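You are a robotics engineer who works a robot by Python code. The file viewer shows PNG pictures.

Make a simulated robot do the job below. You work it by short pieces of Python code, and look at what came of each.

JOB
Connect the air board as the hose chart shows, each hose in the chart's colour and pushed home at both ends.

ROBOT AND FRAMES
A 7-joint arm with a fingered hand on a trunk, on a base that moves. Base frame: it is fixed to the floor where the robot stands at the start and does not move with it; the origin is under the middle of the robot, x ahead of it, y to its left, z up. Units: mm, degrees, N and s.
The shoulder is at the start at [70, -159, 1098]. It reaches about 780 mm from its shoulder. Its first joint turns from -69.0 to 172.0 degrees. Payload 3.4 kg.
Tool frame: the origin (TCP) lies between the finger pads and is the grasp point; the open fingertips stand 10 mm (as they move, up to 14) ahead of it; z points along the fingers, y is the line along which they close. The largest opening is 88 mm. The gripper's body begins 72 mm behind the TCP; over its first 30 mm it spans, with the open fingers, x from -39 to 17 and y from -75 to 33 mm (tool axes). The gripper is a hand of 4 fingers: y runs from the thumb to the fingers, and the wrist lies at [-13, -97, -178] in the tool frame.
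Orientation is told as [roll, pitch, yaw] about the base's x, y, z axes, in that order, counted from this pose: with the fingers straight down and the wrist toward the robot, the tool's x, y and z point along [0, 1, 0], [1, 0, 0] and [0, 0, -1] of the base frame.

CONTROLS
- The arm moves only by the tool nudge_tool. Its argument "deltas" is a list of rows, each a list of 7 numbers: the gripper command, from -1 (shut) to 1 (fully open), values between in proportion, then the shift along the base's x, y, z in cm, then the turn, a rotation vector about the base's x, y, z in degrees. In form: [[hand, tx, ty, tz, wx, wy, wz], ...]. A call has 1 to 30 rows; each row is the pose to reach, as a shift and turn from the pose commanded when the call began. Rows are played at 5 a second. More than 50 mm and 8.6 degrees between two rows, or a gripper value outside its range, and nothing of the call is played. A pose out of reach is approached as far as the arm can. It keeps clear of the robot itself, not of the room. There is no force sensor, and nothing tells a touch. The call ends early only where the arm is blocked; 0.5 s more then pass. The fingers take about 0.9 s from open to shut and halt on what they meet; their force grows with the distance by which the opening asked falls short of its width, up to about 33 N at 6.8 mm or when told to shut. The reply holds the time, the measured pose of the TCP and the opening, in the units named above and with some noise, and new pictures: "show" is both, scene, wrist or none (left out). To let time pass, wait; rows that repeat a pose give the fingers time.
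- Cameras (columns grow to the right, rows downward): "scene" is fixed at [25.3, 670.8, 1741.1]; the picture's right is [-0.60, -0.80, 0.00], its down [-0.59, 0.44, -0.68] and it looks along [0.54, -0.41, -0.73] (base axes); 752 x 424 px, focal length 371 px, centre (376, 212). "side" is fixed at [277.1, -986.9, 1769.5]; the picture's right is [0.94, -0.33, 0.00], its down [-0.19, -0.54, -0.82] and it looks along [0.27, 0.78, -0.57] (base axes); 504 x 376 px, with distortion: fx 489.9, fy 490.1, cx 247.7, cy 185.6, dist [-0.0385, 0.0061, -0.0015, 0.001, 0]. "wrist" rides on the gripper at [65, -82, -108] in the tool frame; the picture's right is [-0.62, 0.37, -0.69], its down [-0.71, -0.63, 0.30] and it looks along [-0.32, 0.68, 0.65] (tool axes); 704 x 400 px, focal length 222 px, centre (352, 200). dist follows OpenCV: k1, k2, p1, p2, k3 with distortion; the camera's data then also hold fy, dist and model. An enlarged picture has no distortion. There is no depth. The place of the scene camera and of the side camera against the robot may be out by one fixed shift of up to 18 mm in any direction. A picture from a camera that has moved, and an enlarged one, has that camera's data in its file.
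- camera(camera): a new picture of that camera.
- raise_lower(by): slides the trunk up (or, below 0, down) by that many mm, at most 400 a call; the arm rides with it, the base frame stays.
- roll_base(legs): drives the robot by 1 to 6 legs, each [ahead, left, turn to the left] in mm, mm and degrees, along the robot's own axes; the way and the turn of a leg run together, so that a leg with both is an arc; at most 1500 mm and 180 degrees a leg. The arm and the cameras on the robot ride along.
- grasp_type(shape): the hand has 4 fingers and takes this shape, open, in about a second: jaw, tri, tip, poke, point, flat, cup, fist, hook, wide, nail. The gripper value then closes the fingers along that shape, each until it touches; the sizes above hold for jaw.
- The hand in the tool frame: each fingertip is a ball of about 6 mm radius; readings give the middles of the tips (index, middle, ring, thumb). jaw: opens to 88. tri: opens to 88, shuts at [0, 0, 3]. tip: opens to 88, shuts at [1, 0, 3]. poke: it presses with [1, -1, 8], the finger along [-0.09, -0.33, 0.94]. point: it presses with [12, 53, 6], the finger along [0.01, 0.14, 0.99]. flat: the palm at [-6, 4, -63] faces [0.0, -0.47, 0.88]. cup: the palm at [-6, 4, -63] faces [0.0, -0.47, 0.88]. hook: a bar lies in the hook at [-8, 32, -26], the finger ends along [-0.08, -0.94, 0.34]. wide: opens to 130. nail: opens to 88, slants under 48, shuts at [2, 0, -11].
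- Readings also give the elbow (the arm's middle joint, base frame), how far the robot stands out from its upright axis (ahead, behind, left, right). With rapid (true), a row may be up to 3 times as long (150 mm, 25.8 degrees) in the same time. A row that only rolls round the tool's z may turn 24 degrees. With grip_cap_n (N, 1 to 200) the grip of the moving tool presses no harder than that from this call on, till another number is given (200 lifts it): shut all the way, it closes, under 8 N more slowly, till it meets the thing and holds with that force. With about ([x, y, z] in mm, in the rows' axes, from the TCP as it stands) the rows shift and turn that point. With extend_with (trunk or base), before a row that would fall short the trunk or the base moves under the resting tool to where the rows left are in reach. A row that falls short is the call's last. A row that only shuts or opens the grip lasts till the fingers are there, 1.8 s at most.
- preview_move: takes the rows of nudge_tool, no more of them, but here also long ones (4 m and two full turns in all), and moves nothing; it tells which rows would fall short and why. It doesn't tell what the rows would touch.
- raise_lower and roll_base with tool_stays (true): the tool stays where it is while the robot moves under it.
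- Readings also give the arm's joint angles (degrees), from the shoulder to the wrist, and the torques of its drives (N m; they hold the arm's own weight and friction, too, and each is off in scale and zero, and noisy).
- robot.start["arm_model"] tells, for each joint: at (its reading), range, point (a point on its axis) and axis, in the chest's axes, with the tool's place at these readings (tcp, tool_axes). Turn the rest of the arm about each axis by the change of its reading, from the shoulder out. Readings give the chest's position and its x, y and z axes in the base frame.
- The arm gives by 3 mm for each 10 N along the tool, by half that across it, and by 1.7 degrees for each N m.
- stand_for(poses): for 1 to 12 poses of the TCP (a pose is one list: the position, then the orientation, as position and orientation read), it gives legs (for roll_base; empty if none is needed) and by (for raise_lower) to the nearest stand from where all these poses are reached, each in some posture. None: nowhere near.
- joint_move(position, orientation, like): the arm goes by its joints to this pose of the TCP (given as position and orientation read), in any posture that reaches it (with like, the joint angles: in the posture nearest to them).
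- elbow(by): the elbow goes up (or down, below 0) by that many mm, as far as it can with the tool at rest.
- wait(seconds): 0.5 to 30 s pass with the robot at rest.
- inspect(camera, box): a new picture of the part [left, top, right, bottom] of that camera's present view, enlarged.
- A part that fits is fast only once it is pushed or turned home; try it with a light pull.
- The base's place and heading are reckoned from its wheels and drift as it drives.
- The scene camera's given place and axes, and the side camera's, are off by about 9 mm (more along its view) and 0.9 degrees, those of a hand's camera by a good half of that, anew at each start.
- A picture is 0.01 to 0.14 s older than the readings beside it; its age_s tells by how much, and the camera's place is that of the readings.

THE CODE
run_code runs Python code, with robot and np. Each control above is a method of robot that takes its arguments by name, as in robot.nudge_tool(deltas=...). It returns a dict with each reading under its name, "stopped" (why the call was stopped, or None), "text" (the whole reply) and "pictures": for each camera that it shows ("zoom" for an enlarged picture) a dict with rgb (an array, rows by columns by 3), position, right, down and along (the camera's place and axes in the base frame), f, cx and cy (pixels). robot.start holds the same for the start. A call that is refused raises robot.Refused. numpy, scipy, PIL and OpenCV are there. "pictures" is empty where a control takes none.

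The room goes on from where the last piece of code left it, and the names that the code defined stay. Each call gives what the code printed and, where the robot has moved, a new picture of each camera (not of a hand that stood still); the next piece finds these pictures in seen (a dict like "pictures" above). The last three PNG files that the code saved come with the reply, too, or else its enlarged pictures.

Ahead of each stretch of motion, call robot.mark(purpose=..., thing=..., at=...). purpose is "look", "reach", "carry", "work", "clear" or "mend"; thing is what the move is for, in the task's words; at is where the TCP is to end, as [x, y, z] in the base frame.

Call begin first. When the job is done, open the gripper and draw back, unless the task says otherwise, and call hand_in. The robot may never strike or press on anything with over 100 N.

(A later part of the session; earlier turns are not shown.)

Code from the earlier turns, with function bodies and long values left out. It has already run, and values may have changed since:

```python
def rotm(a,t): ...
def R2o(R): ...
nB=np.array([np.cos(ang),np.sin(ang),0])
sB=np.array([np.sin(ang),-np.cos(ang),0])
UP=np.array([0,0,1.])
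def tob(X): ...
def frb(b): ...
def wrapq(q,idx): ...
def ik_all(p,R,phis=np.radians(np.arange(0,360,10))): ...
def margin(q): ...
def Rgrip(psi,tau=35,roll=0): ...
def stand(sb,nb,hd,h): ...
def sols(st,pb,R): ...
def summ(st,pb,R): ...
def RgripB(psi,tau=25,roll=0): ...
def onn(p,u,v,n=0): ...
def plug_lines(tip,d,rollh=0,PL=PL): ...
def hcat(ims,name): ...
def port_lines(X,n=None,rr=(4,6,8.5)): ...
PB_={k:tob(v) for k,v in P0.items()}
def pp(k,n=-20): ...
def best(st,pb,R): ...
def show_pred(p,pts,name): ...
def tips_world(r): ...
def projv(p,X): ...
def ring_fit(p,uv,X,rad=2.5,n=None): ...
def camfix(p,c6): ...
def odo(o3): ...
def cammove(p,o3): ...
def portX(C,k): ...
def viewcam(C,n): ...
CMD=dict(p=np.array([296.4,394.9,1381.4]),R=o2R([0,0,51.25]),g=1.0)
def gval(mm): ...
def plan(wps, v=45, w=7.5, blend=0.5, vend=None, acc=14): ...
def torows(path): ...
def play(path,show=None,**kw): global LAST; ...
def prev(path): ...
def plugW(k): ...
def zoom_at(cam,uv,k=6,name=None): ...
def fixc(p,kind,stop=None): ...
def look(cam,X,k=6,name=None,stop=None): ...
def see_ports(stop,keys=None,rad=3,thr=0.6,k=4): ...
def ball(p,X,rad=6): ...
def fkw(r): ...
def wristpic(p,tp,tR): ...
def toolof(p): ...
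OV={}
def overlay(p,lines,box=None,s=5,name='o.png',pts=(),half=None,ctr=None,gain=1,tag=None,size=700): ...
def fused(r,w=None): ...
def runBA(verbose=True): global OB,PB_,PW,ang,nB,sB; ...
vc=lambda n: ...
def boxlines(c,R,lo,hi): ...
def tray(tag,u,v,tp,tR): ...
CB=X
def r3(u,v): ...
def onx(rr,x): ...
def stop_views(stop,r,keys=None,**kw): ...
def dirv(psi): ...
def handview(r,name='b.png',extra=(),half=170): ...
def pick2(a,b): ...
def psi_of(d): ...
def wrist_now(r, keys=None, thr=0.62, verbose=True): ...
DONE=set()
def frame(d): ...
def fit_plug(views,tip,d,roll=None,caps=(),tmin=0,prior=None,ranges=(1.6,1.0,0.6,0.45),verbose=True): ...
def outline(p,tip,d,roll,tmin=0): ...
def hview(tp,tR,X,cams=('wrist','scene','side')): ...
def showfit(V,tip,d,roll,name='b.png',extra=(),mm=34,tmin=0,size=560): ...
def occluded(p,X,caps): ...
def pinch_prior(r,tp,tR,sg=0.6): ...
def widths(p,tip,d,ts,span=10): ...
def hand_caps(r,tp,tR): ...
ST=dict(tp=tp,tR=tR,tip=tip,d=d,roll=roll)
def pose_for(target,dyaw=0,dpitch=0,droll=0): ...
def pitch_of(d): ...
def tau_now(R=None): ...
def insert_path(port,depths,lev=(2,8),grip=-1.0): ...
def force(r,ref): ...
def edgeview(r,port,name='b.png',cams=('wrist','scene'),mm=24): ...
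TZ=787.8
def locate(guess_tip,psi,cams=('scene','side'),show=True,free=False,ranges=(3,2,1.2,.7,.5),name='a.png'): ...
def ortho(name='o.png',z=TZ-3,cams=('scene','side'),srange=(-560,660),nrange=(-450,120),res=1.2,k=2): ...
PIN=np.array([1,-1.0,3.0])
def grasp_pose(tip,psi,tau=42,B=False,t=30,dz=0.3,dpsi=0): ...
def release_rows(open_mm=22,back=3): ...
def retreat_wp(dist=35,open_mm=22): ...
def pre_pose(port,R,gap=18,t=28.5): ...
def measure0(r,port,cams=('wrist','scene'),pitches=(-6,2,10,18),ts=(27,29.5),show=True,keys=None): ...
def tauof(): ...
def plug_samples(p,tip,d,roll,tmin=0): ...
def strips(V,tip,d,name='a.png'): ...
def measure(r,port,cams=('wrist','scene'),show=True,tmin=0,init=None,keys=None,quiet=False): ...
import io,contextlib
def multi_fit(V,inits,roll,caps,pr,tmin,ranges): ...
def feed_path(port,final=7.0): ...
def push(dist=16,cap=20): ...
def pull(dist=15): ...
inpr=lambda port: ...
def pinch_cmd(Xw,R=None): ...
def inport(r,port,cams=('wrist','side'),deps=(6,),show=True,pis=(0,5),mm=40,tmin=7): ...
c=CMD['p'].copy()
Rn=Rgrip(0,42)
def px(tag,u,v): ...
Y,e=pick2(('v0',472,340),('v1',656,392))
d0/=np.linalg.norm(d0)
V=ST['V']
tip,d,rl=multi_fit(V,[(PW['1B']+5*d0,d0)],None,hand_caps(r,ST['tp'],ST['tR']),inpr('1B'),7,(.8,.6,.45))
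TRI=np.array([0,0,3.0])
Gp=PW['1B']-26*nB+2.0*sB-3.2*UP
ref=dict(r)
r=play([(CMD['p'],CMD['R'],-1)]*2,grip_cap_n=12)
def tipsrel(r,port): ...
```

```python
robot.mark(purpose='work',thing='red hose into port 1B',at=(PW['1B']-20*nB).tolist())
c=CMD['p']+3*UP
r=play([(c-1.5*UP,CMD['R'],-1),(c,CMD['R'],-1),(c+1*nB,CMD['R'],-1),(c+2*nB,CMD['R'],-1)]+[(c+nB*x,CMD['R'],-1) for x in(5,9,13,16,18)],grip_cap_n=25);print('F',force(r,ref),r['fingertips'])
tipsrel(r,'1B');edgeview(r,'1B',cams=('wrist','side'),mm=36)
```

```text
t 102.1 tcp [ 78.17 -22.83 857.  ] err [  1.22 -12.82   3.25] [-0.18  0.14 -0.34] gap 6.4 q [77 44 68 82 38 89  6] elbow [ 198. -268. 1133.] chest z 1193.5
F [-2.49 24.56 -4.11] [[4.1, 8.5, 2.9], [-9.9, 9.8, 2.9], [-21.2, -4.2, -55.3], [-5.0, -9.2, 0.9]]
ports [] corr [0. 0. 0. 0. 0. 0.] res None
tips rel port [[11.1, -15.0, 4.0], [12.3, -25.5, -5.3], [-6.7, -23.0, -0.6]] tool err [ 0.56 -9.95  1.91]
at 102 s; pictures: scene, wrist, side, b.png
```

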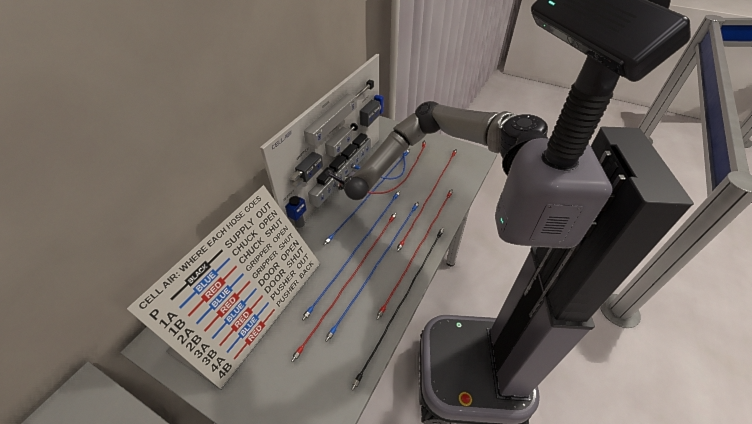

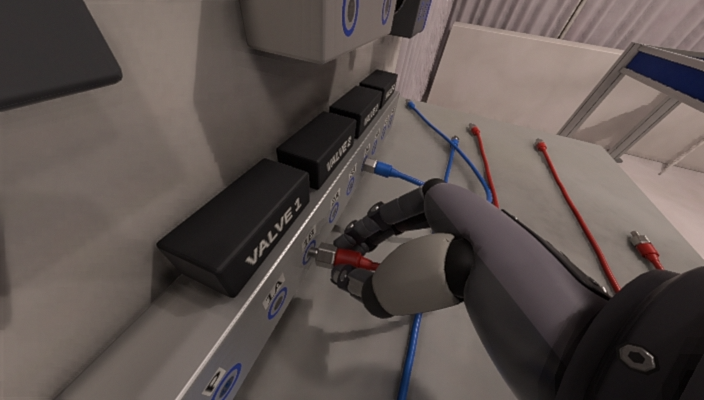

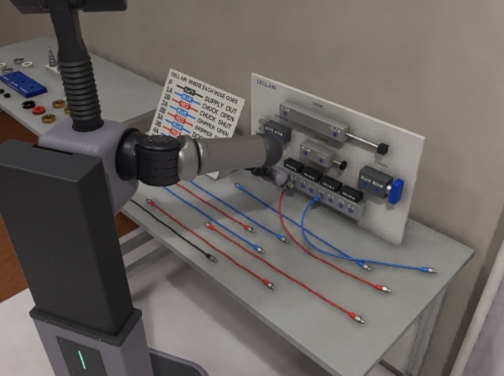

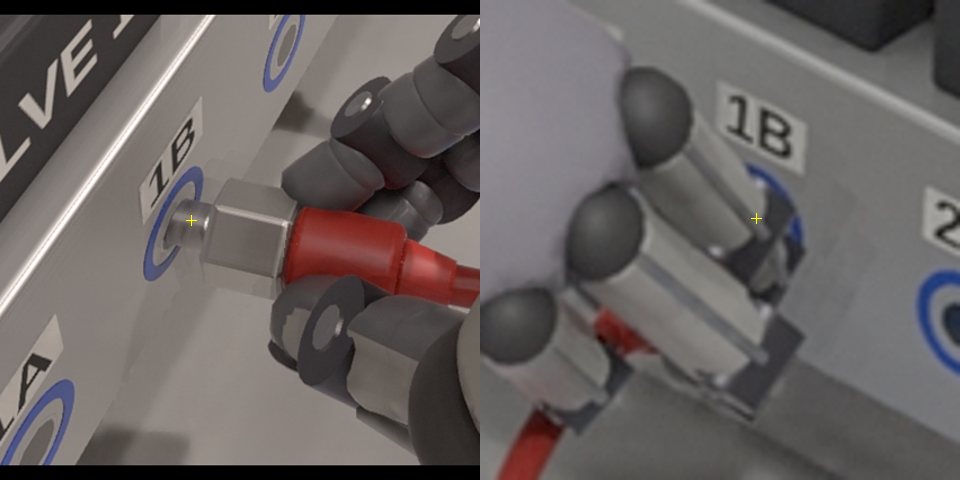

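```python
c=CMD['p'].copy()
r=play([(c-sB*x-nB*y,CMD['R'],-1) for x,y in((1.5,1.5),(3,2),(4.5,1.5),(5,0.5))]);print('F',force(r,ref),r['fingertips'])
tipsrel(r,'1B');edgeview(r,'1B',cams=('wrist','side'),mm=36)
```

```text
t 103.2 tcp [ 76.36 -20.83 856.6 ] err [  4.42 -10.32   2.85] [-0.13  0.05 -0.74] gap 6.5 q [77 43 68 82 38 90  6] elbow [ 191. -267. 1134.] chest z 1194.4
F [-6.97 22.73 -4.51] [[3.2, 10.4, 4.1], [-9.9, 9.8, 2.9], [-21.2, -4.2, -55.3], [-4.8, -8.0, 0.8]]
ports [] corr [0. 0. 0. 0. 0. 0.] res None
tips rel port [[10.5, -13.3, 2.6], [9.8, -23.8, -5.2], [-8.0, -21.2, -0.3]] tool err [ 3.02 -7.74  1.97]
at 103 s; pictures: scene, wrist, side, b.png
```

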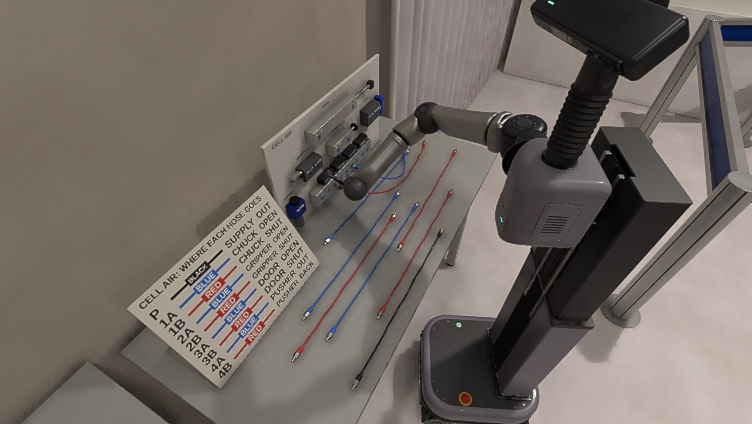

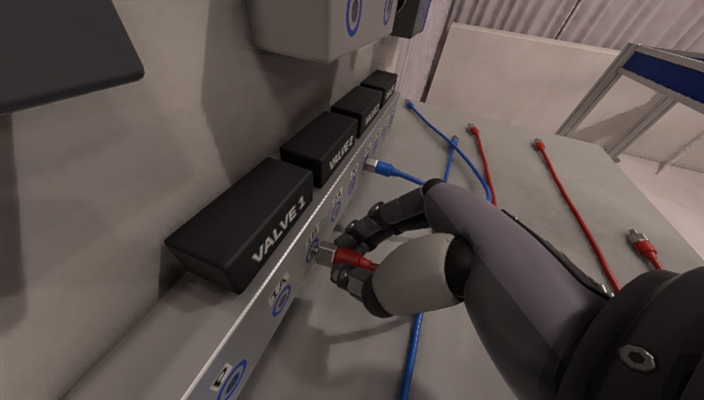

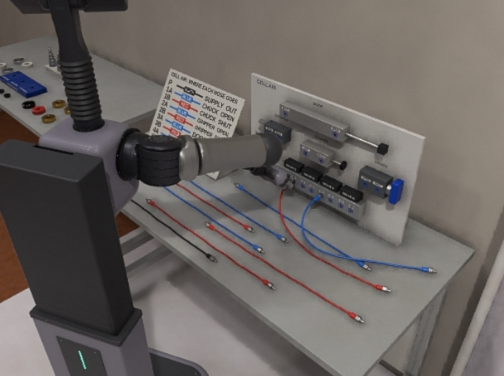

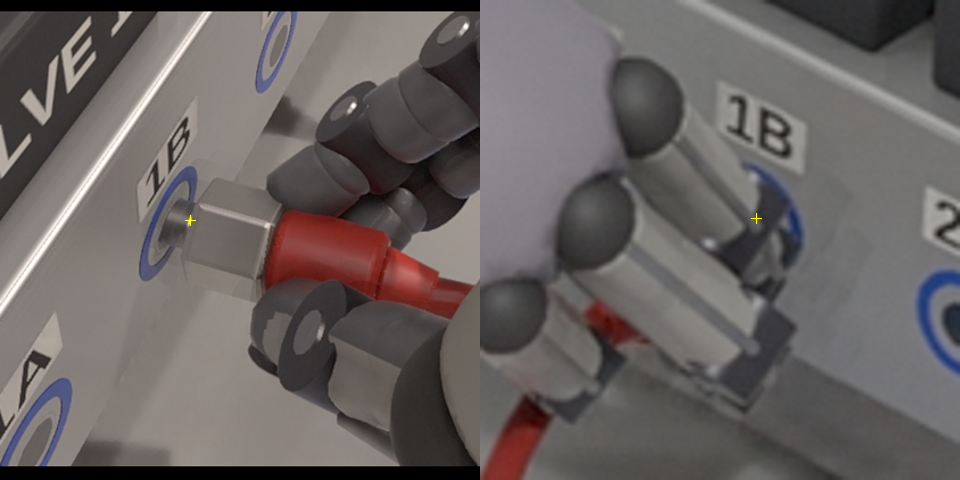

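```python
c=CMD['p'].copy()
r=play([(c+k*(-2*sB-3*UP),CMD['R'],-1) for k in(.35,.7,1)]);print('F',force(r,ref),r['fingertips'])
tipsrel(r,'1B');edgeview(r,'1B',cams=('wrist','side'),mm=36)
```

```text
t 104.2 tcp [ 73.12 -17.46 853.4 ] err [ 3.17 -6.95  2.65] [-0.09 -0.27 -0.74] gap 6.5 q [77 42 68 80 38 89  6] elbow [ 190. -270. 1133.] chest z 1194.2
F [-6.4  15.95 -6.43] [[2.9, 10.7, 3.5], [-8.8, 9.1, 3.5], [-21.2, -4.2, -55.3], [-3.1, -8.4, 1.0]]
ports [] corr [0. 0. 0. 0. 0. 0.] res None
tips rel port [[7.8, -11.9, 0.3], [6.1, -20.6, -7.6], [-11.4, -17.8, -2.0]] tool err [ 2.03 -5.76  2.33]
at 104 s; pictures: scene, wrist, side, b.png
```

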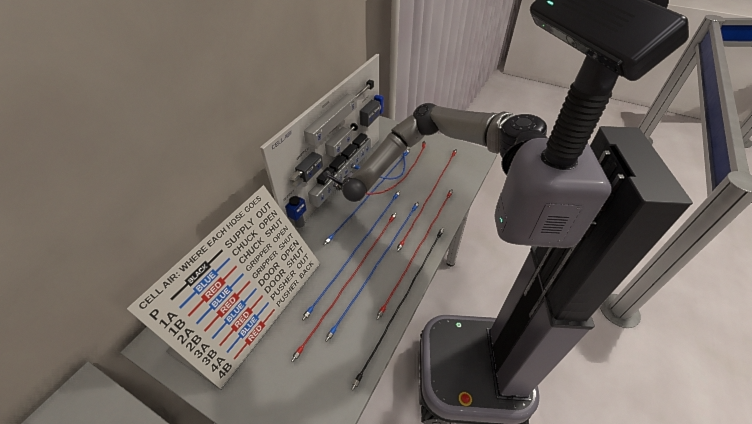

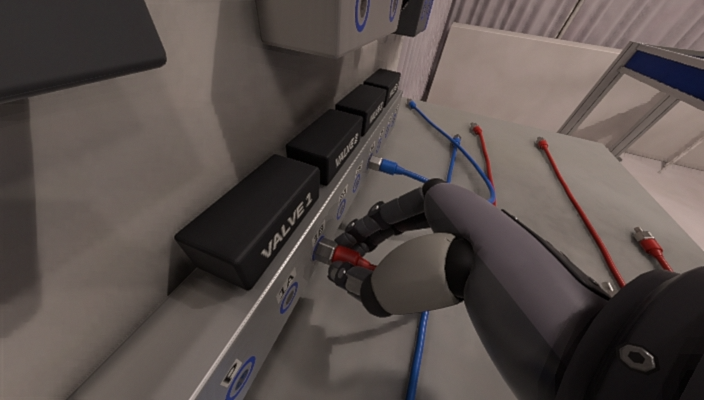

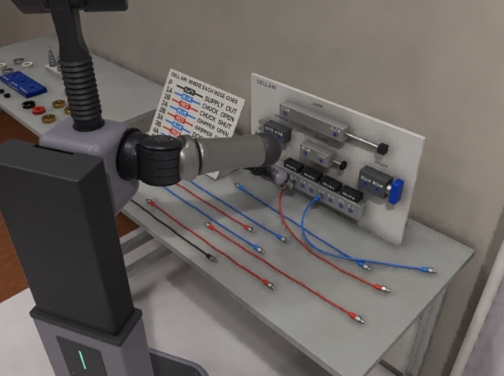

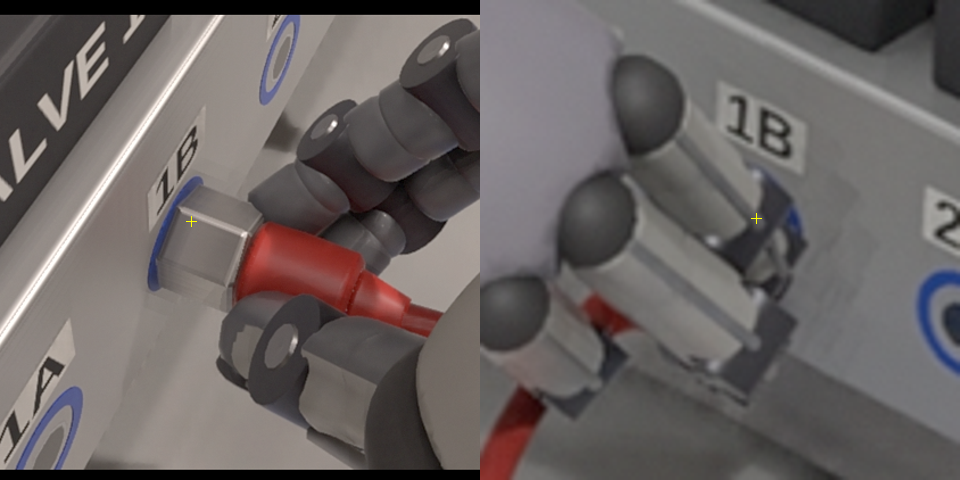

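```python
c=CMD['p'].copy()
r=play([(c+k*(4.5*sB+4*UP-14.5*nB),CMD['R'],-1) for k in(.35,.7,.9,1)]);print('F',force(r,ref),r['fingertips'])
tipsrel(r,'1B');edgeview(r,'1B',cams=('wrist',),mm=26,name='a.png')
tipN,dN=locate(plugW('B2L'),88,show=False);print(tob(plugW('B2L')))
```

```text
t 105.4 tcp [ 73.23 -20.41 854.9 ] err [-1.22  4.6   0.15] [ 0.18 -0.36 -0.24] gap 6.1 q [78 44 67 84 37 90  8] elbow [ 195. -268. 1135.] chest z 1194.1
F [-0.28 -8.91 -0.19] [[3.8, 11.1, 3.9], [-8.8, 9.1, 3.5], [-21.2, -4.2, -55.3], [-0.6, -8.8, 1.8]]
ports [] corr [0. 0. 0. 0. 0. 0.] res None
tips rel port [[9.8, -16.6, 2.5], [7.8, -26.1, -5.7], [-10.1, -21.2, 1.0]] tool err [-0.79  3.03  0.25]
plug tip [-123.86  -82.31  787.03] yaw 86.8 pitch -0.4 roll 60 inliers [49, 61] of [56, 66]
[-122.32  -83.11  787.68]
at 105 s; pictures: scene, wrist, side, a.png
```

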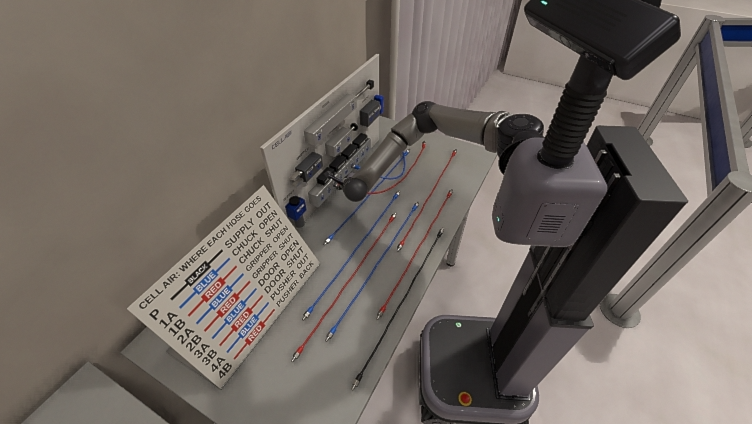

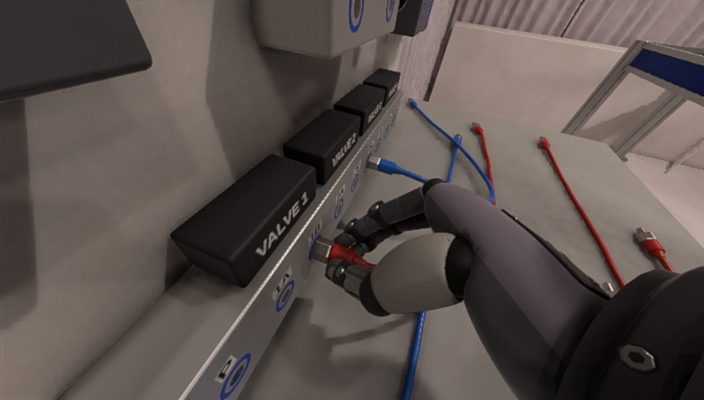

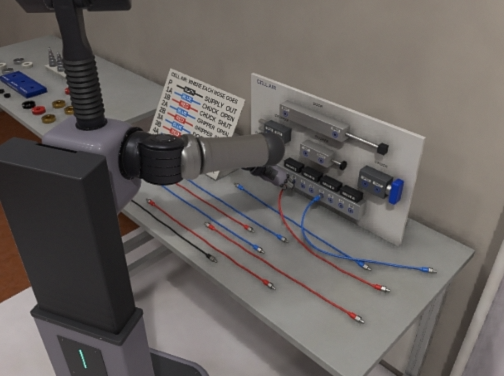

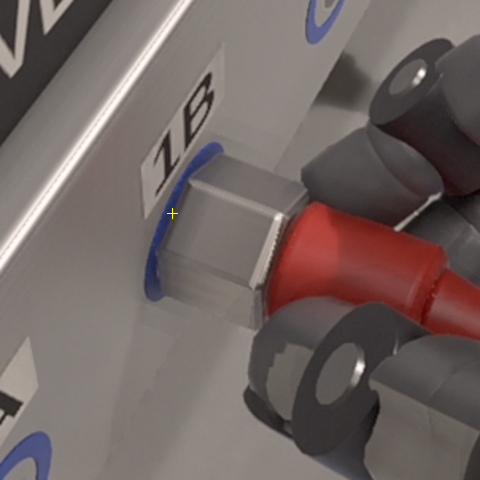

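```python
DONE.add('1B')
def grasp_pose(tip,psi,tau=33,B=False,t=30,roll=12,dz=0.0,dpsi=0):
    R=RgripB(psi+dpsi,tau,roll) if B else Rgrip(psi+dpsi,tau,-roll)
    d=dirv(psi+dpsi);G=tip-t*dirv(psi);G[2]=TZ+dz
    low=np.array([7.0,9.5,3]) if B else np.array([-7.8,9.5,3])
    h=(R@low)[2];y=R[:,1];lat=y-UP*y[2];lat/=np.linalg.norm(lat)
    z=TZ-0.9-h+dz
    # tool point on the plug axis: y=-1.2, level with the axis, abreast of the tips' middle
    a=R.T@d;u=R.T@UP;A=np.array([[0,1,0],u,a]);PG=np.linalg.solve(A,[-1.2,TZ+dz-z,a@np.array([0,0,3.])])
    return G-R@PG,R,PG
def release(open_mm=22,back=3):
    return play([(CMD['p']+back*nB,CMD['R'],gval(open_mm))])
def retreat_wp(dist=35,open_mm=22): return (CMD['p']+dist*(0.75*UP-0.66*nB),CMD['R'],gval(open_mm),20)
def descend(g,Rg,op=24): return [(g+40*UP,Rg,gval(op)),(g+14*UP,Rg,gval(op),20),(g-0.7*UP,Rg,gval(op),10)]
robot.mark(purpose='clear',thing='red hose in port 1B',at=retreat_wp()[0].tolist())
r=release(24,4)
g,Rg,PG=grasp_pose((tipN+plugW('B2L'))/2,87);print(tob(g),PG)
robot.mark(purpose='reach',thing='second blue hose, left plug',at=g.tolist())
r=play(plan([retreat_wp(35,24),(frb([-20,-95,875]),Rgrip(45,37,-6),gval(24))]+descend(g,Rg)));print(r['fingertips'])
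def grasp(r,cap=10):
    f=np.array(r['fingertips'])
    if abs(f[0][1]-f[3][1]-36)>6: print('odd opening');return r
    r=play([(CMD['p'],CMD['R'],-1.0)],grip_cap_n=cap);print(r['fingertips']);return r
r=grasp(r)
def gview(r,cams=('wrist','scene'),mm=36,name='b.png'):
    tp,tR=wrist_now(r,verbose=False);V=hview(tp,tR,tp,cams);f=tp+np.array(r['fingertips'])@tR.T;print('tip heights over plug axis',f[[0,1,3],2]-TZ)
    hcat([overlay(p,[],name=None,pts=list(f[[0,1,3]]),ctr=tp+tR@np.array([0,0,3.]),half=mm*p['f']/((tp-p['position'])@p['along']),gain=1.5,size=480,tag='v%d'%i) for i,p in enumerate(V)],name)
gview(r)
```

```text
t 106.2 tcp [ 74.03 -20.36 853.6 ] err [-0.41  0.65 -1.15] [ 0.09  0.04 -0.24] gap 19.3 q [78 43 67 83 38 90  7] elbow [ 197. -268. 1133.] chest z 1194.9
[-91.47 -83.94 791.54] [-0.57 -1.2   3.88]
t 110.7 tcp [-92.32 -82.64 794.3 ] err [-0.84  1.29  3.46] [0.01 0.22 0.08] gap 23.6 q [ 78  44  51  91 -13  43 -16] elbow [ 202. -267. 1132.] chest z 1192.2
[[7.0, 17.9, 3.5], [-8.8, 18.0, 3.7], [-20.6, -6.0, -47.7], [1.9, -17.8, 3.4]]
t 111.9 tcp [-91.91 -83.18 791.7 ] err [-0.44  0.76  0.86] [0.05 0.13 0.08] gap 8.4 q [ 78  43  51  91 -14  43 -16] elbow [ 201. -270. 1130.] chest z 1192.2
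[[7.3, 8.2, 3.6], [-7.0, 9.6, 2.4], [-20.9, -6.4, -49.3], [1.4, -11.2, 2.1]]
tip heights over plug axis [6.72 0.36 0.78]
at 112 s; pictures: scene, wrist, side, b.png
```

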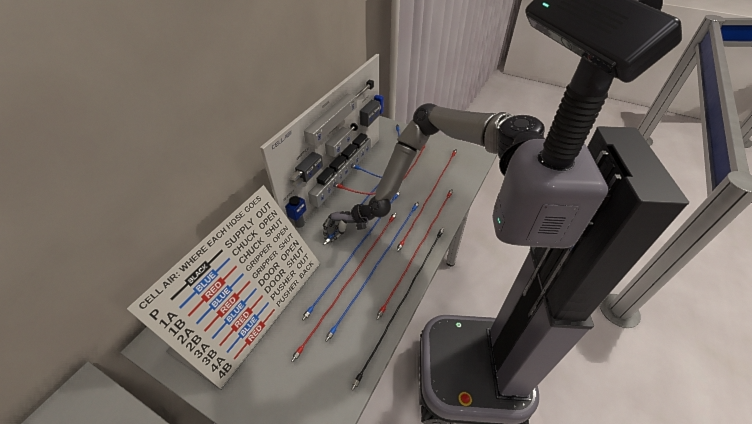

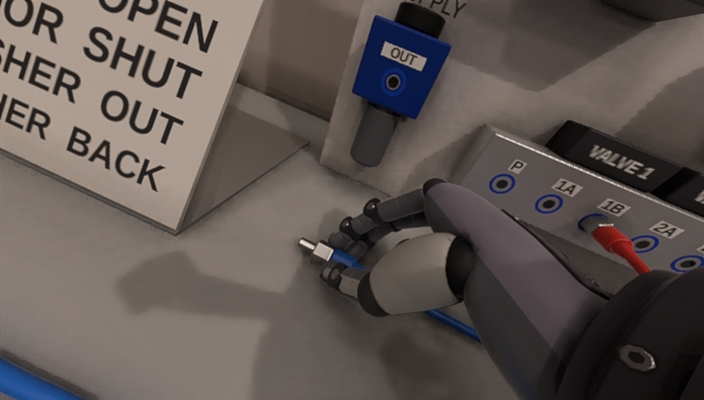

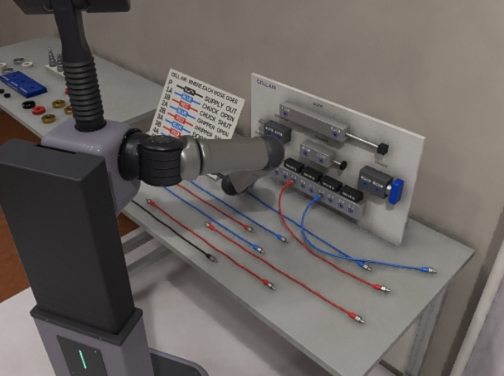

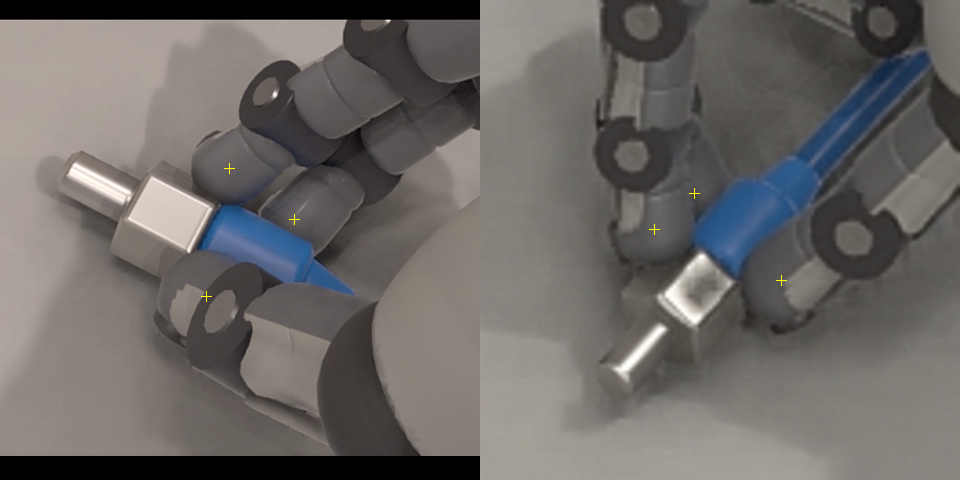

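```python
PINC=np.array([-0.5,-1.2,3.6])
def pinch_prior(r,tp,tR,sg=1.0):
    f=(tp+np.array(r['fingertips'])@tR.T)[[0,1,3]]
    def pr(tip,d):
        v=f-tip;v=v-np.outer(v@d,d);return (np.linalg.norm(v,axis=1)-10.8)/sg
    return pr
def hand_caps(r,tp,tR):
    f=np.array(r['fingertips']);out=[]
    for tipc,chain in((f[0],[f[0]+[1,8,-12],[9,f[0][1]+16,-29],[9.5,25.7,-67]]),(f[1],[f[1]+[0,10,-11],[-9,f[1][1]+21,-28],[-10,29,-67]]),(f[3],[f[3]+[0,-11,-15],[0,-33,-42],[0,-35,-75]])):
        P=np.array([tipc]+chain,float)
        for i in range(3):
            for u in np.linspace(0,1,7): out.append((tp+tR@(P[i]*(1-u)+P[i+1]*u),[6.8,8.5,11][i]))
    for C,rad in(([-13,-97,-178],33),([-13,-70,-142],33),([-10,-35,-100],22),([-10,0,-80],20),(CB,16),([-24,8,-35],13),([-27,22,-48],11)): out.append((tp+tR@np.array(C,float),rad))
    return out
def pre_pose(port,R,gap=16,t=30): return PW[port]-(gap+t)*nB-R@PINC
def measure0(r,port,cams=('wrist','scene'),pitches=(-6,2,10,18),yaws=(-4,4),ts=(28,31),show=True,keys=None):
    tp,tR=wrist_now(r,keys);m=tp+tR@PINC
    V=hview(tp,tR,m+14*nB,cams);caps=hand_caps(r,tp,tR);pr=pinch_prior(r,tp,tR)
    ini=[(m+t*x,x) for x in [rotm(UP,np.radians(y))@rotm(sB,np.radians(p))@nB for p in pitches for y in yaws] for t in ts]
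    o=multi_fit(V,ini,15,caps,pr,0,(2.4,1.5,.8,.5),quiet=True)
    tip,d,rl=multi_fit(V,[(o[0]+x*o[1],o[1]) for x in(-1,0,1)],None,caps,pr,0,(1.0,.6,.45))
    ST.update(tp=tp,tR=tR,tip=tip,d=d,roll=rl,V=V);report(r,port,pr)
    if show: showfit(V,tip,d,rl,size=500,extra=port_lines(PW[port],rr=(3.6,9)))
def report(r,port,pr):
    tp,tR,tip,d=[ST[k] for k in('tp','tR','tip','d')];m=tp+tR@PINC
    print('t %.1f off'%((tip-m)@d),tR.T@(tip+d*((m-tip)@d)-m),'radial-10.8',pr(tip,d),'tau %.1f'%tauof(),'| tip - port (s,n,z)',tob(tip)-PB_[port])
def multi_fit(V,inits,roll,caps,pr,tmin,ranges,quiet=False):
    R_=[]
    for t0,d0 in inits:
        buf=io.StringIO()
        try:
            with contextlib.redirect_stdout(buf): o=fit_plug(V,t0,d0,roll,caps,tmin=tmin,prior=pr,ranges=ranges)
        except Exception as ex: continue
        R_.append((sum(eval(buf.getvalue().split('inliers')[1].split('of')[0])),o,buf.getvalue()))
    R_.sort(key=lambda x:-x[0])
    if not quiet:
        for x in R_[:2]: print(x[2],end='')
    return R_[0][1]
def measure(r,port,cams=('wrist','scene'),show=True,tmin=0,keys=None):
    tp,tR=wrist_now(r,keys);t0=tp+tR@(ST['tR'].T@(ST['tip']-ST['tp']));d0=tR@ST['tR'].T@ST['d']
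    V=hview(tp,tR,t0-14*d0,cams);caps=hand_caps(r,tp,tR);pr=pinch_prior(r,tp,tR);m=tp+tR@PINC
    tip,d,rl=multi_fit(V,[(m+rotm(sB,np.radians(a))@(t0+dt*d0-m),rotm(sB,np.radians(a))@d0) for a in(-4,0,4) for dt in(-.8,.8)],ST['roll'],caps,pr,tmin,(1.3,.8,.5,.4))
    ST.update(tp=tp,tR=tR,tip=tip,d=d,roll=rl,V=V);report(r,port,pr)
    if show: showfit(V,tip,d,rl,size=460,mm=30,tmin=tmin,extra=port_lines(PW[port],rr=(3.6,9)))
Ri=Rgrip(0,34,-12);tgt=pre_pose('1A',Ri)
robot.mark(purpose='carry',thing='blue hose to port 1A',at=tgt.tolist())
path=plan([(CMD['p']+28*UP,CMD['R'],-1,15),(frb([-30,-112,860]),Rgrip(45,33,-12),-1),(tgt-24*nB+4*UP-4*sB,Rgrip(4,34,-12),-1),(tgt,Ri,-1,15)],v=28,w=6.5)
r=play(path);print(r['fingertips'])
measure0(r,'1A')
```

```text
t 116.2 tcp [ 39.31 -47.54 854.7 ] err [-0.12  0.06 -0.97] [ 0.    0.22 -0.18] gap 0.2 q [ 74  34  72  77  40 104  -3] elbow [ 148. -263. 1117.] chest z 1193.0
[[7.6, 1.5, 2.4], [-8.5, 1.1, 3.0], [-21.4, -4.5, -54.4], [-0.9, -2.1, 2.1]]
ports ['1A', 'P', '2A', '2B', 'PO'] corr [-0.02 -0.47 -0.12  0.04 -0.04 -0.04] res 0.16212154195940798
plug tip [ 35.68 -17.05 855.44] yaw 2.5 pitch -0.9 roll 22 inliers [19, 19] of [24, 20]
plug tip [ 34.59 -17.18 856.98] yaw 1.5 pitch -1.3 roll 22 inliers [17, 16] of [24, 17]
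t 29.3 off [ 2.66 -1.39 -4.02] radial-10.8 [-6.37 -1.36 -6.97] tau 34.0 | tip - port (s,n,z) [ -3.25 -17.05   3.2 ]
at 116 s; pictures: scene, wrist, side, b.png
```

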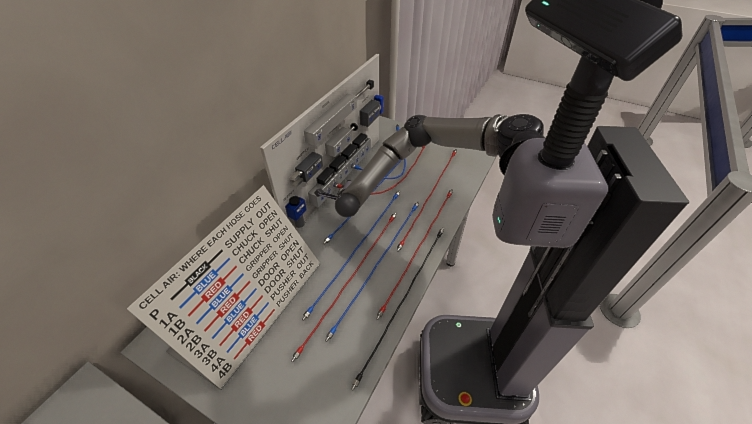

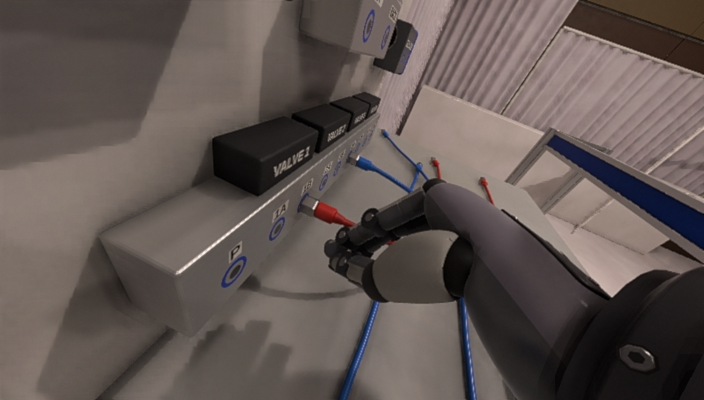

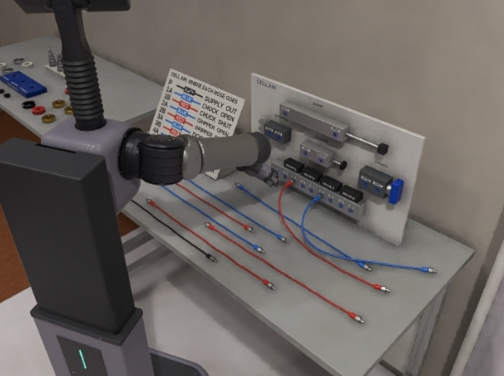

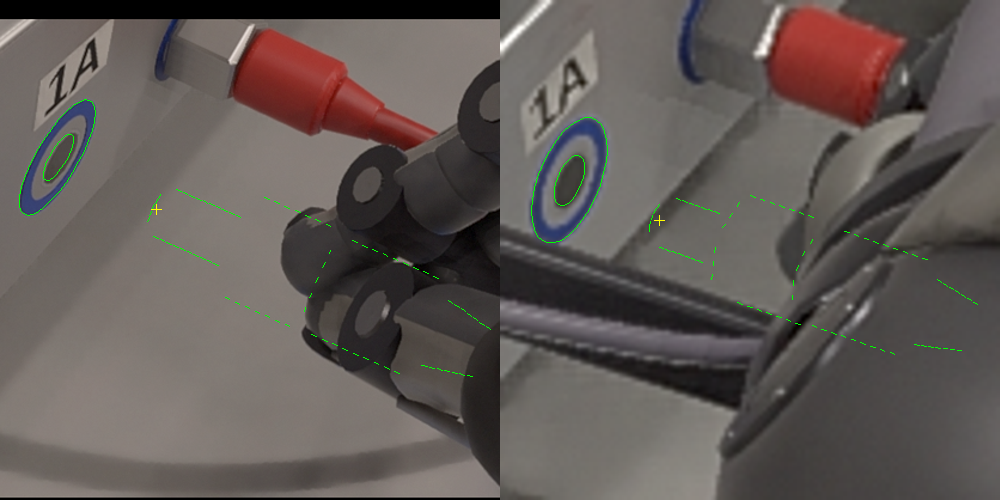

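```python
tipN,dN=locate(plugW('B2L'),88,ranges=(5,3,2,1.2,.7,.5))
ortho(srange=(-300,660),res=1.1)
```

```text
plug tip [-119.61  -83.24  785.77] yaw 91.1 pitch -3.6 roll 45 inliers [32, 33] of [40, 46]
at 116 s; pictures: a.png, o.png
```

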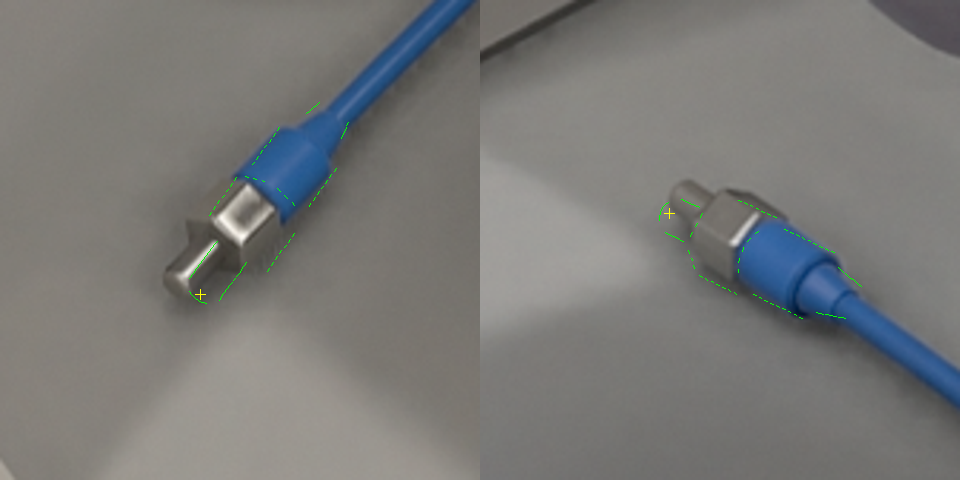

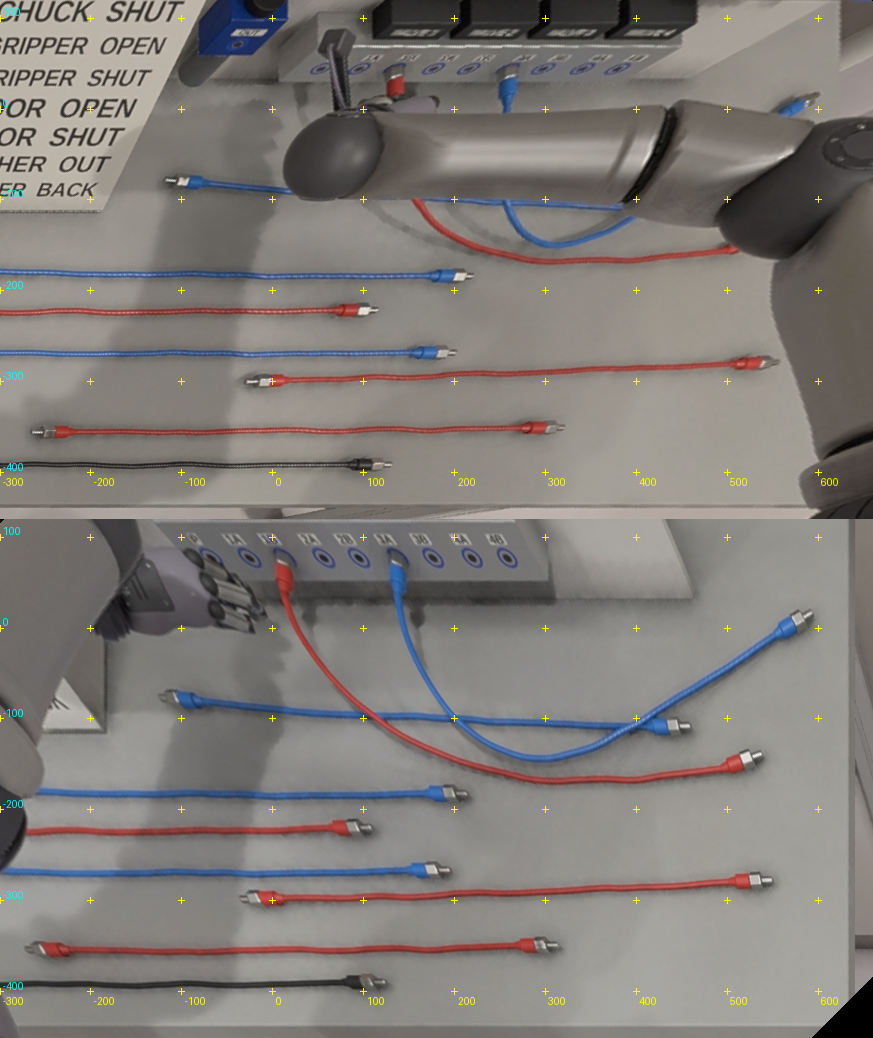

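```python
def locate(guess_tip,psi,cams=('scene','side'),show=True,name='a.png',span=3,dpsi=6,tz=None):
    d0=dirv(psi);V=[look(c,guess_tip-22*d0,6) for c in cams];tz=TZ if tz is None else tz
    pr=lambda t,d:np.array([((t-26*d)[2]-tz)/0.15,d[2]/0.012])
    c=guess_tip-28*d0;c[2]=tz;lat=np.cross(d0,UP)
    ini=[(c+a*lat+b*d0+28*dirv(psi+y),dirv(psi+y)) for a in(-span,0,span) for b in(-span*.6,span*.6) for y in(-dpsi,0,dpsi)]
    o=multi_fit(V,ini,15,(),pr,0,(2.5,1.4,.7),quiet=True)
    tip,d,rl=multi_fit(V,[(o[0]+x*o[1],o[1]) for x in(-1.5,0,1.5)],None,(),pr,0,(1.2,.7,.5))
    if show: showfit(V,tip,d,rl,name,size=400,mm=42)
    return tip,d
tipN,dN=locate(frb([-121,-80,TZ]),86)
def tip_pose(tip,psi,tau=42,B=False,t=30,dz=0.0,dpsi=0):
    R=(RgripB if B else Rgrip)(psi+dpsi,tau);G=tip-t*dirv(psi);G[2]=TZ+dz;return G-R@PIN,R
g,Rg=tip_pose(tipN,psi_of(dN))
robot.mark(purpose='mend',thing='second blue hose, left plug',at=g.tolist())
r=play(plan([(frb([10,-85,868]),Rgrip(25,36,-8),gval(10)),(g+50*UP,Rg,gval(30))]))
def shape(name):
    r=robot.grasp_type(shape=name);CMD['g']=1.0;return r
r=shape('tip')
r=play([(g+z*UP,Rg,gval(o)) for z,o in((47,72),(42,56),(35,42),(28,33),(22,30))]);print(r['fingertips'])
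```

```text
plug tip [-121.81  -78.55  787.11] yaw 84.7 pitch -0.6 roll 35 inliers [41, 56] of [50, 63]
plug tip [-121.68  -78.55  787.11] yaw 85.3 pitch 0.2 roll 37 inliers [40, 56] of [48, 64]
t 119.7 tcp [-88.76 -80.38 837.5 ] err [ 0.35  0.18 -1.86] [-0.   -0.    0.24] gap 29.2 q [ 83  52  56  96  -3  30 -18] elbow [ 240. -277. 1150.] chest z 1189.1
t 122.3 tcp [-87.99 -80.64 810.8 ] err [ 1.11 -0.08 -0.56] [0.   0.   0.24] gap 30.5 q [ 77  50  58  92  -9  29 -14] elbow [ 231. -277. 1130.] chest z 1189.1
[[0.6, 20.1, 3.2], [-7.4, -2.6, -39.7], [-20.7, -6.4, -45.9], [1.0, -22.0, 2.7]]
at 122 s; pictures: scene, wrist, side, a.png
```

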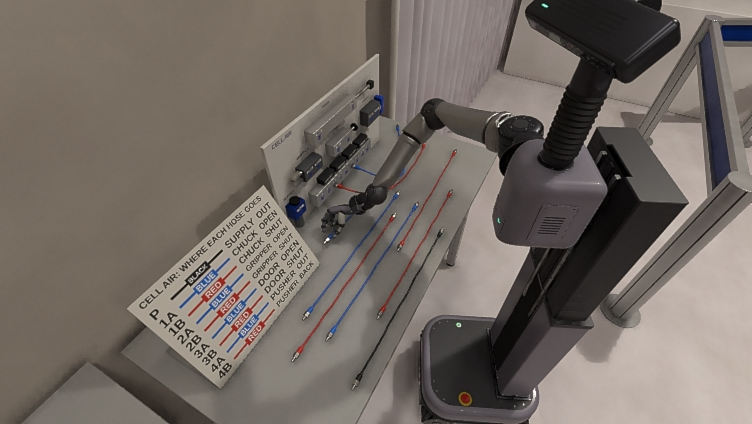

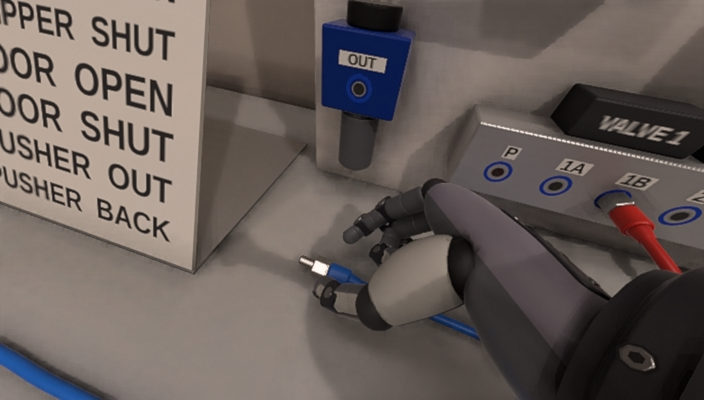

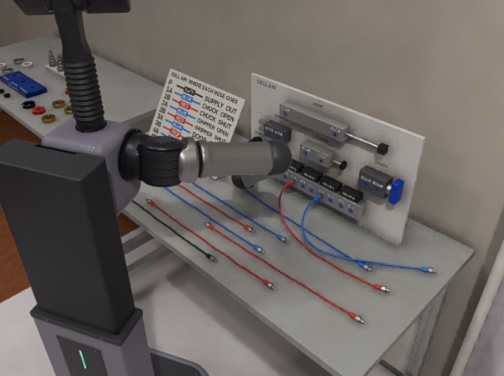

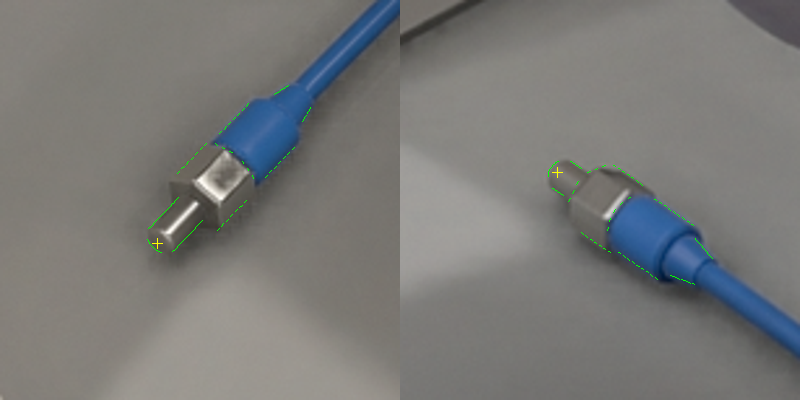

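```python
_tri_prior,_tri_caps=pinch_prior,hand_caps
def pinch_prior(r,tp,tR,sg=1.0):
    if r['shape']=='tri': return _tri_prior(r,tp,tR,sg)
    m=tp+tR@PINC;y=tR[:,1]
    def pr(tip,d):
        c=tip+d*((m-tip)@d)-m;return np.array([(c@y)/1.2,(d@y)/0.1,(c@np.cross(d,y))/0.9])
    return pr
def hand_caps(r,tp,tR):
    if r['shape']=='tri': return _tri_caps(r,tp,tR)
    f=np.array(r['fingertips']);out=[]
    for tipc,chain in((f[0],[f[0]+[2,7,-12],[6,24,-31],[9.5,25.7,-67]]),(f[3],[f[3]+[0,-11,-15],[0,-33,-42],[0,-35,-75]])):
        P=np.array([tipc]+chain,float)
        for i in range(3):
            for u in np.linspace(0,1,7): out.append((tp+tR@(P[i]*(1-u)+P[i+1]*u),[6.8,8.5,11][i]))
    for C,rad in(([-13,-97,-178],36),([-13,-70,-142],36),([-10,-35,-100],24),([-10,0,-80],24),(CB,16),([-8,3,-32],11),([-9,20,-30],10),([-9,24,-48],11),([-10,27,-66],12),([-24,8,-35],13),([-27,22,-48],12)): out.append((tp+tR@np.array(C,float),rad))
    return out
PINC=np.array([1,-2.5,3.7])
def held(r):
    f=np.array(r['fingertips']);return 18.5<f[0][1]-f[3][1]<27
def pick(g,Rg,op=30,lift=26,start=()):
    r=play(plan(list(start)+[(g+12*UP,Rg,gval(op),20),(g-0.8*UP,Rg,gval(op),10)]));f=np.array(r['fingertips'])
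    if abs(f[0][1]-f[3][1]-op-12)>6: print('odd opening',f);return r,False
    r=play([(CMD['p'],CMD['R'],-1.0)],grip_cap_n=8)
    return r,True
def lift(h=26):
    r=play(plan([(CMD['p']+h*UP,CMD['R'],-1)],v=12));print(r['fingertips'][0],r['fingertips'][3],held(r));return r
r,ok=pick(g,Rg)
Ri=Rgrip(0,33,-8);tgt=pre_pose('1A',Ri,gap=17,t=29)-4*UP
robot.mark(purpose='carry',thing='blue hose to port 1A',at=tgt.tolist())
if ok: r=lift()
if ok and held(r):
    r=play(plan([(frb([-30,-108,850]),Rgrip(45,37,-4),-1),(tgt-22*nB+2*UP-4*sB,Rgrip(2,33,-8),-1),(tgt,Ri,-1,15)],v=28,w=6.5))
    measure0(r,'1A',pitches=(0,8,16,24),yaws=(0,6))
```

```text
t 123.5 tcp [-90.14 -80.48 790.1 ] err [-1.03  0.08  1.54] [-0.   -0.    0.24] gap 28.9 q [ 70  49  63  87 -13  28 -12] elbow [ 227. -282. 1112.] chest z 1192.8
t 124.4 tcp [-90.37 -80.26 790.4 ] err [-1.26  0.3   1.84] [0.09 0.04 0.14] gap 6.2 q [ 70  49  63  87 -13  28 -12] elbow [ 227. -282. 1112.] chest z 1192.7
t 125.9 tcp [-89.91 -81.6  814.9 ] err [-0.8  -1.03  0.34] [-0.04  0.09  0.14] gap 7.5 q [ 76  51  60  92  -8  29 -16] elbow [ 231. -279. 1128.] chest z 1192.7
[1.8, 9.9, 4.4] [1.1, -12.6, 1.4] True
t 129.7 tcp [ 40.04 -50.13 849.6 ] err [-1.01 -1.27 -1.51] [-0.09 -0.04  0.06] gap 8.6 q [ 73  36  75  79  40 102  -3] elbow [ 162. -264. 1116.] chest z 1193.1
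ports ['1A', 'P', '2A', '2B', 'PB'] corr [ 0.25 -0.66 -0.15  0.06  0.01 -0.08] res 0.17811395080946116
plug tip [ 41.61 -18.29 847.19] yaw -7.1 pitch -5.6 roll -9 inliers [54, 16] of [57, 19]
plug tip [ 40.21 -17.28 849.13] yaw -3.5 pitch -1.2 roll -1 inliers [58, 10] of [61, 14]
t 27.7 off [ 1.55 -0.31 -1.82] radial-10.8 [-0.26  1.08 -2.64] tau 33.0 | tip - port (s,n,z) [  2.68 -18.29  -5.04]
at 130 s; pictures: scene, wrist, side, b.png
```

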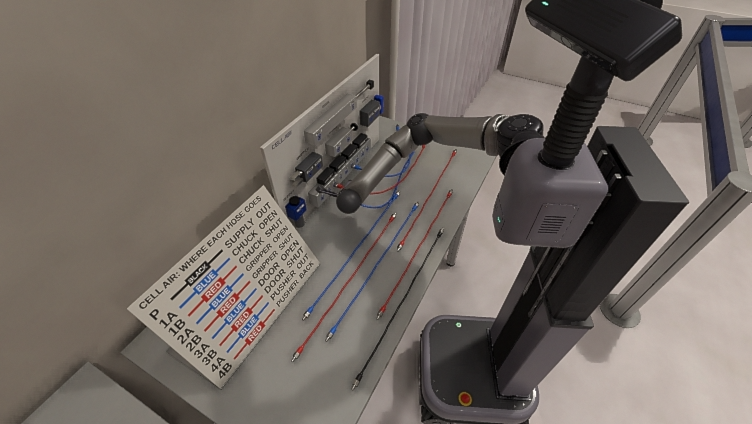

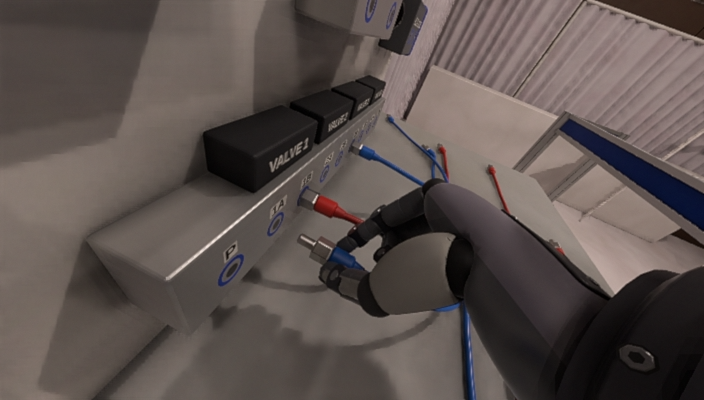

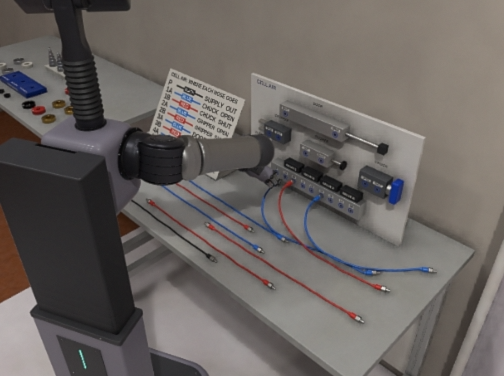

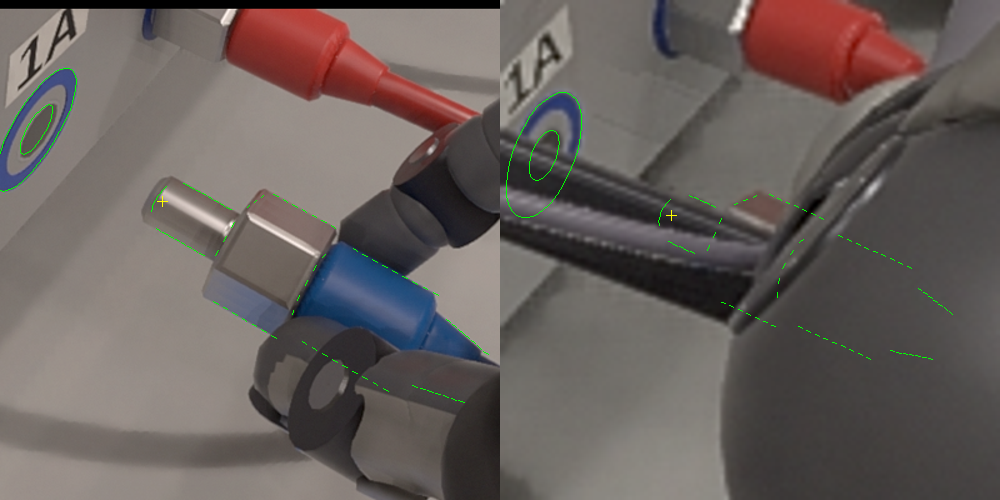

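```python
V=hview(ST['tp'],ST['tR'],ST['tip']-20*ST['d'],('wrist','side'))
showfit(V,ST['tip'],ST['d'],ST['roll'],size=600,mm=45)
strips(V[:1],ST['tip'],ST['d'])
```

```text
at 130 s; pictures: b.png, a.png
```

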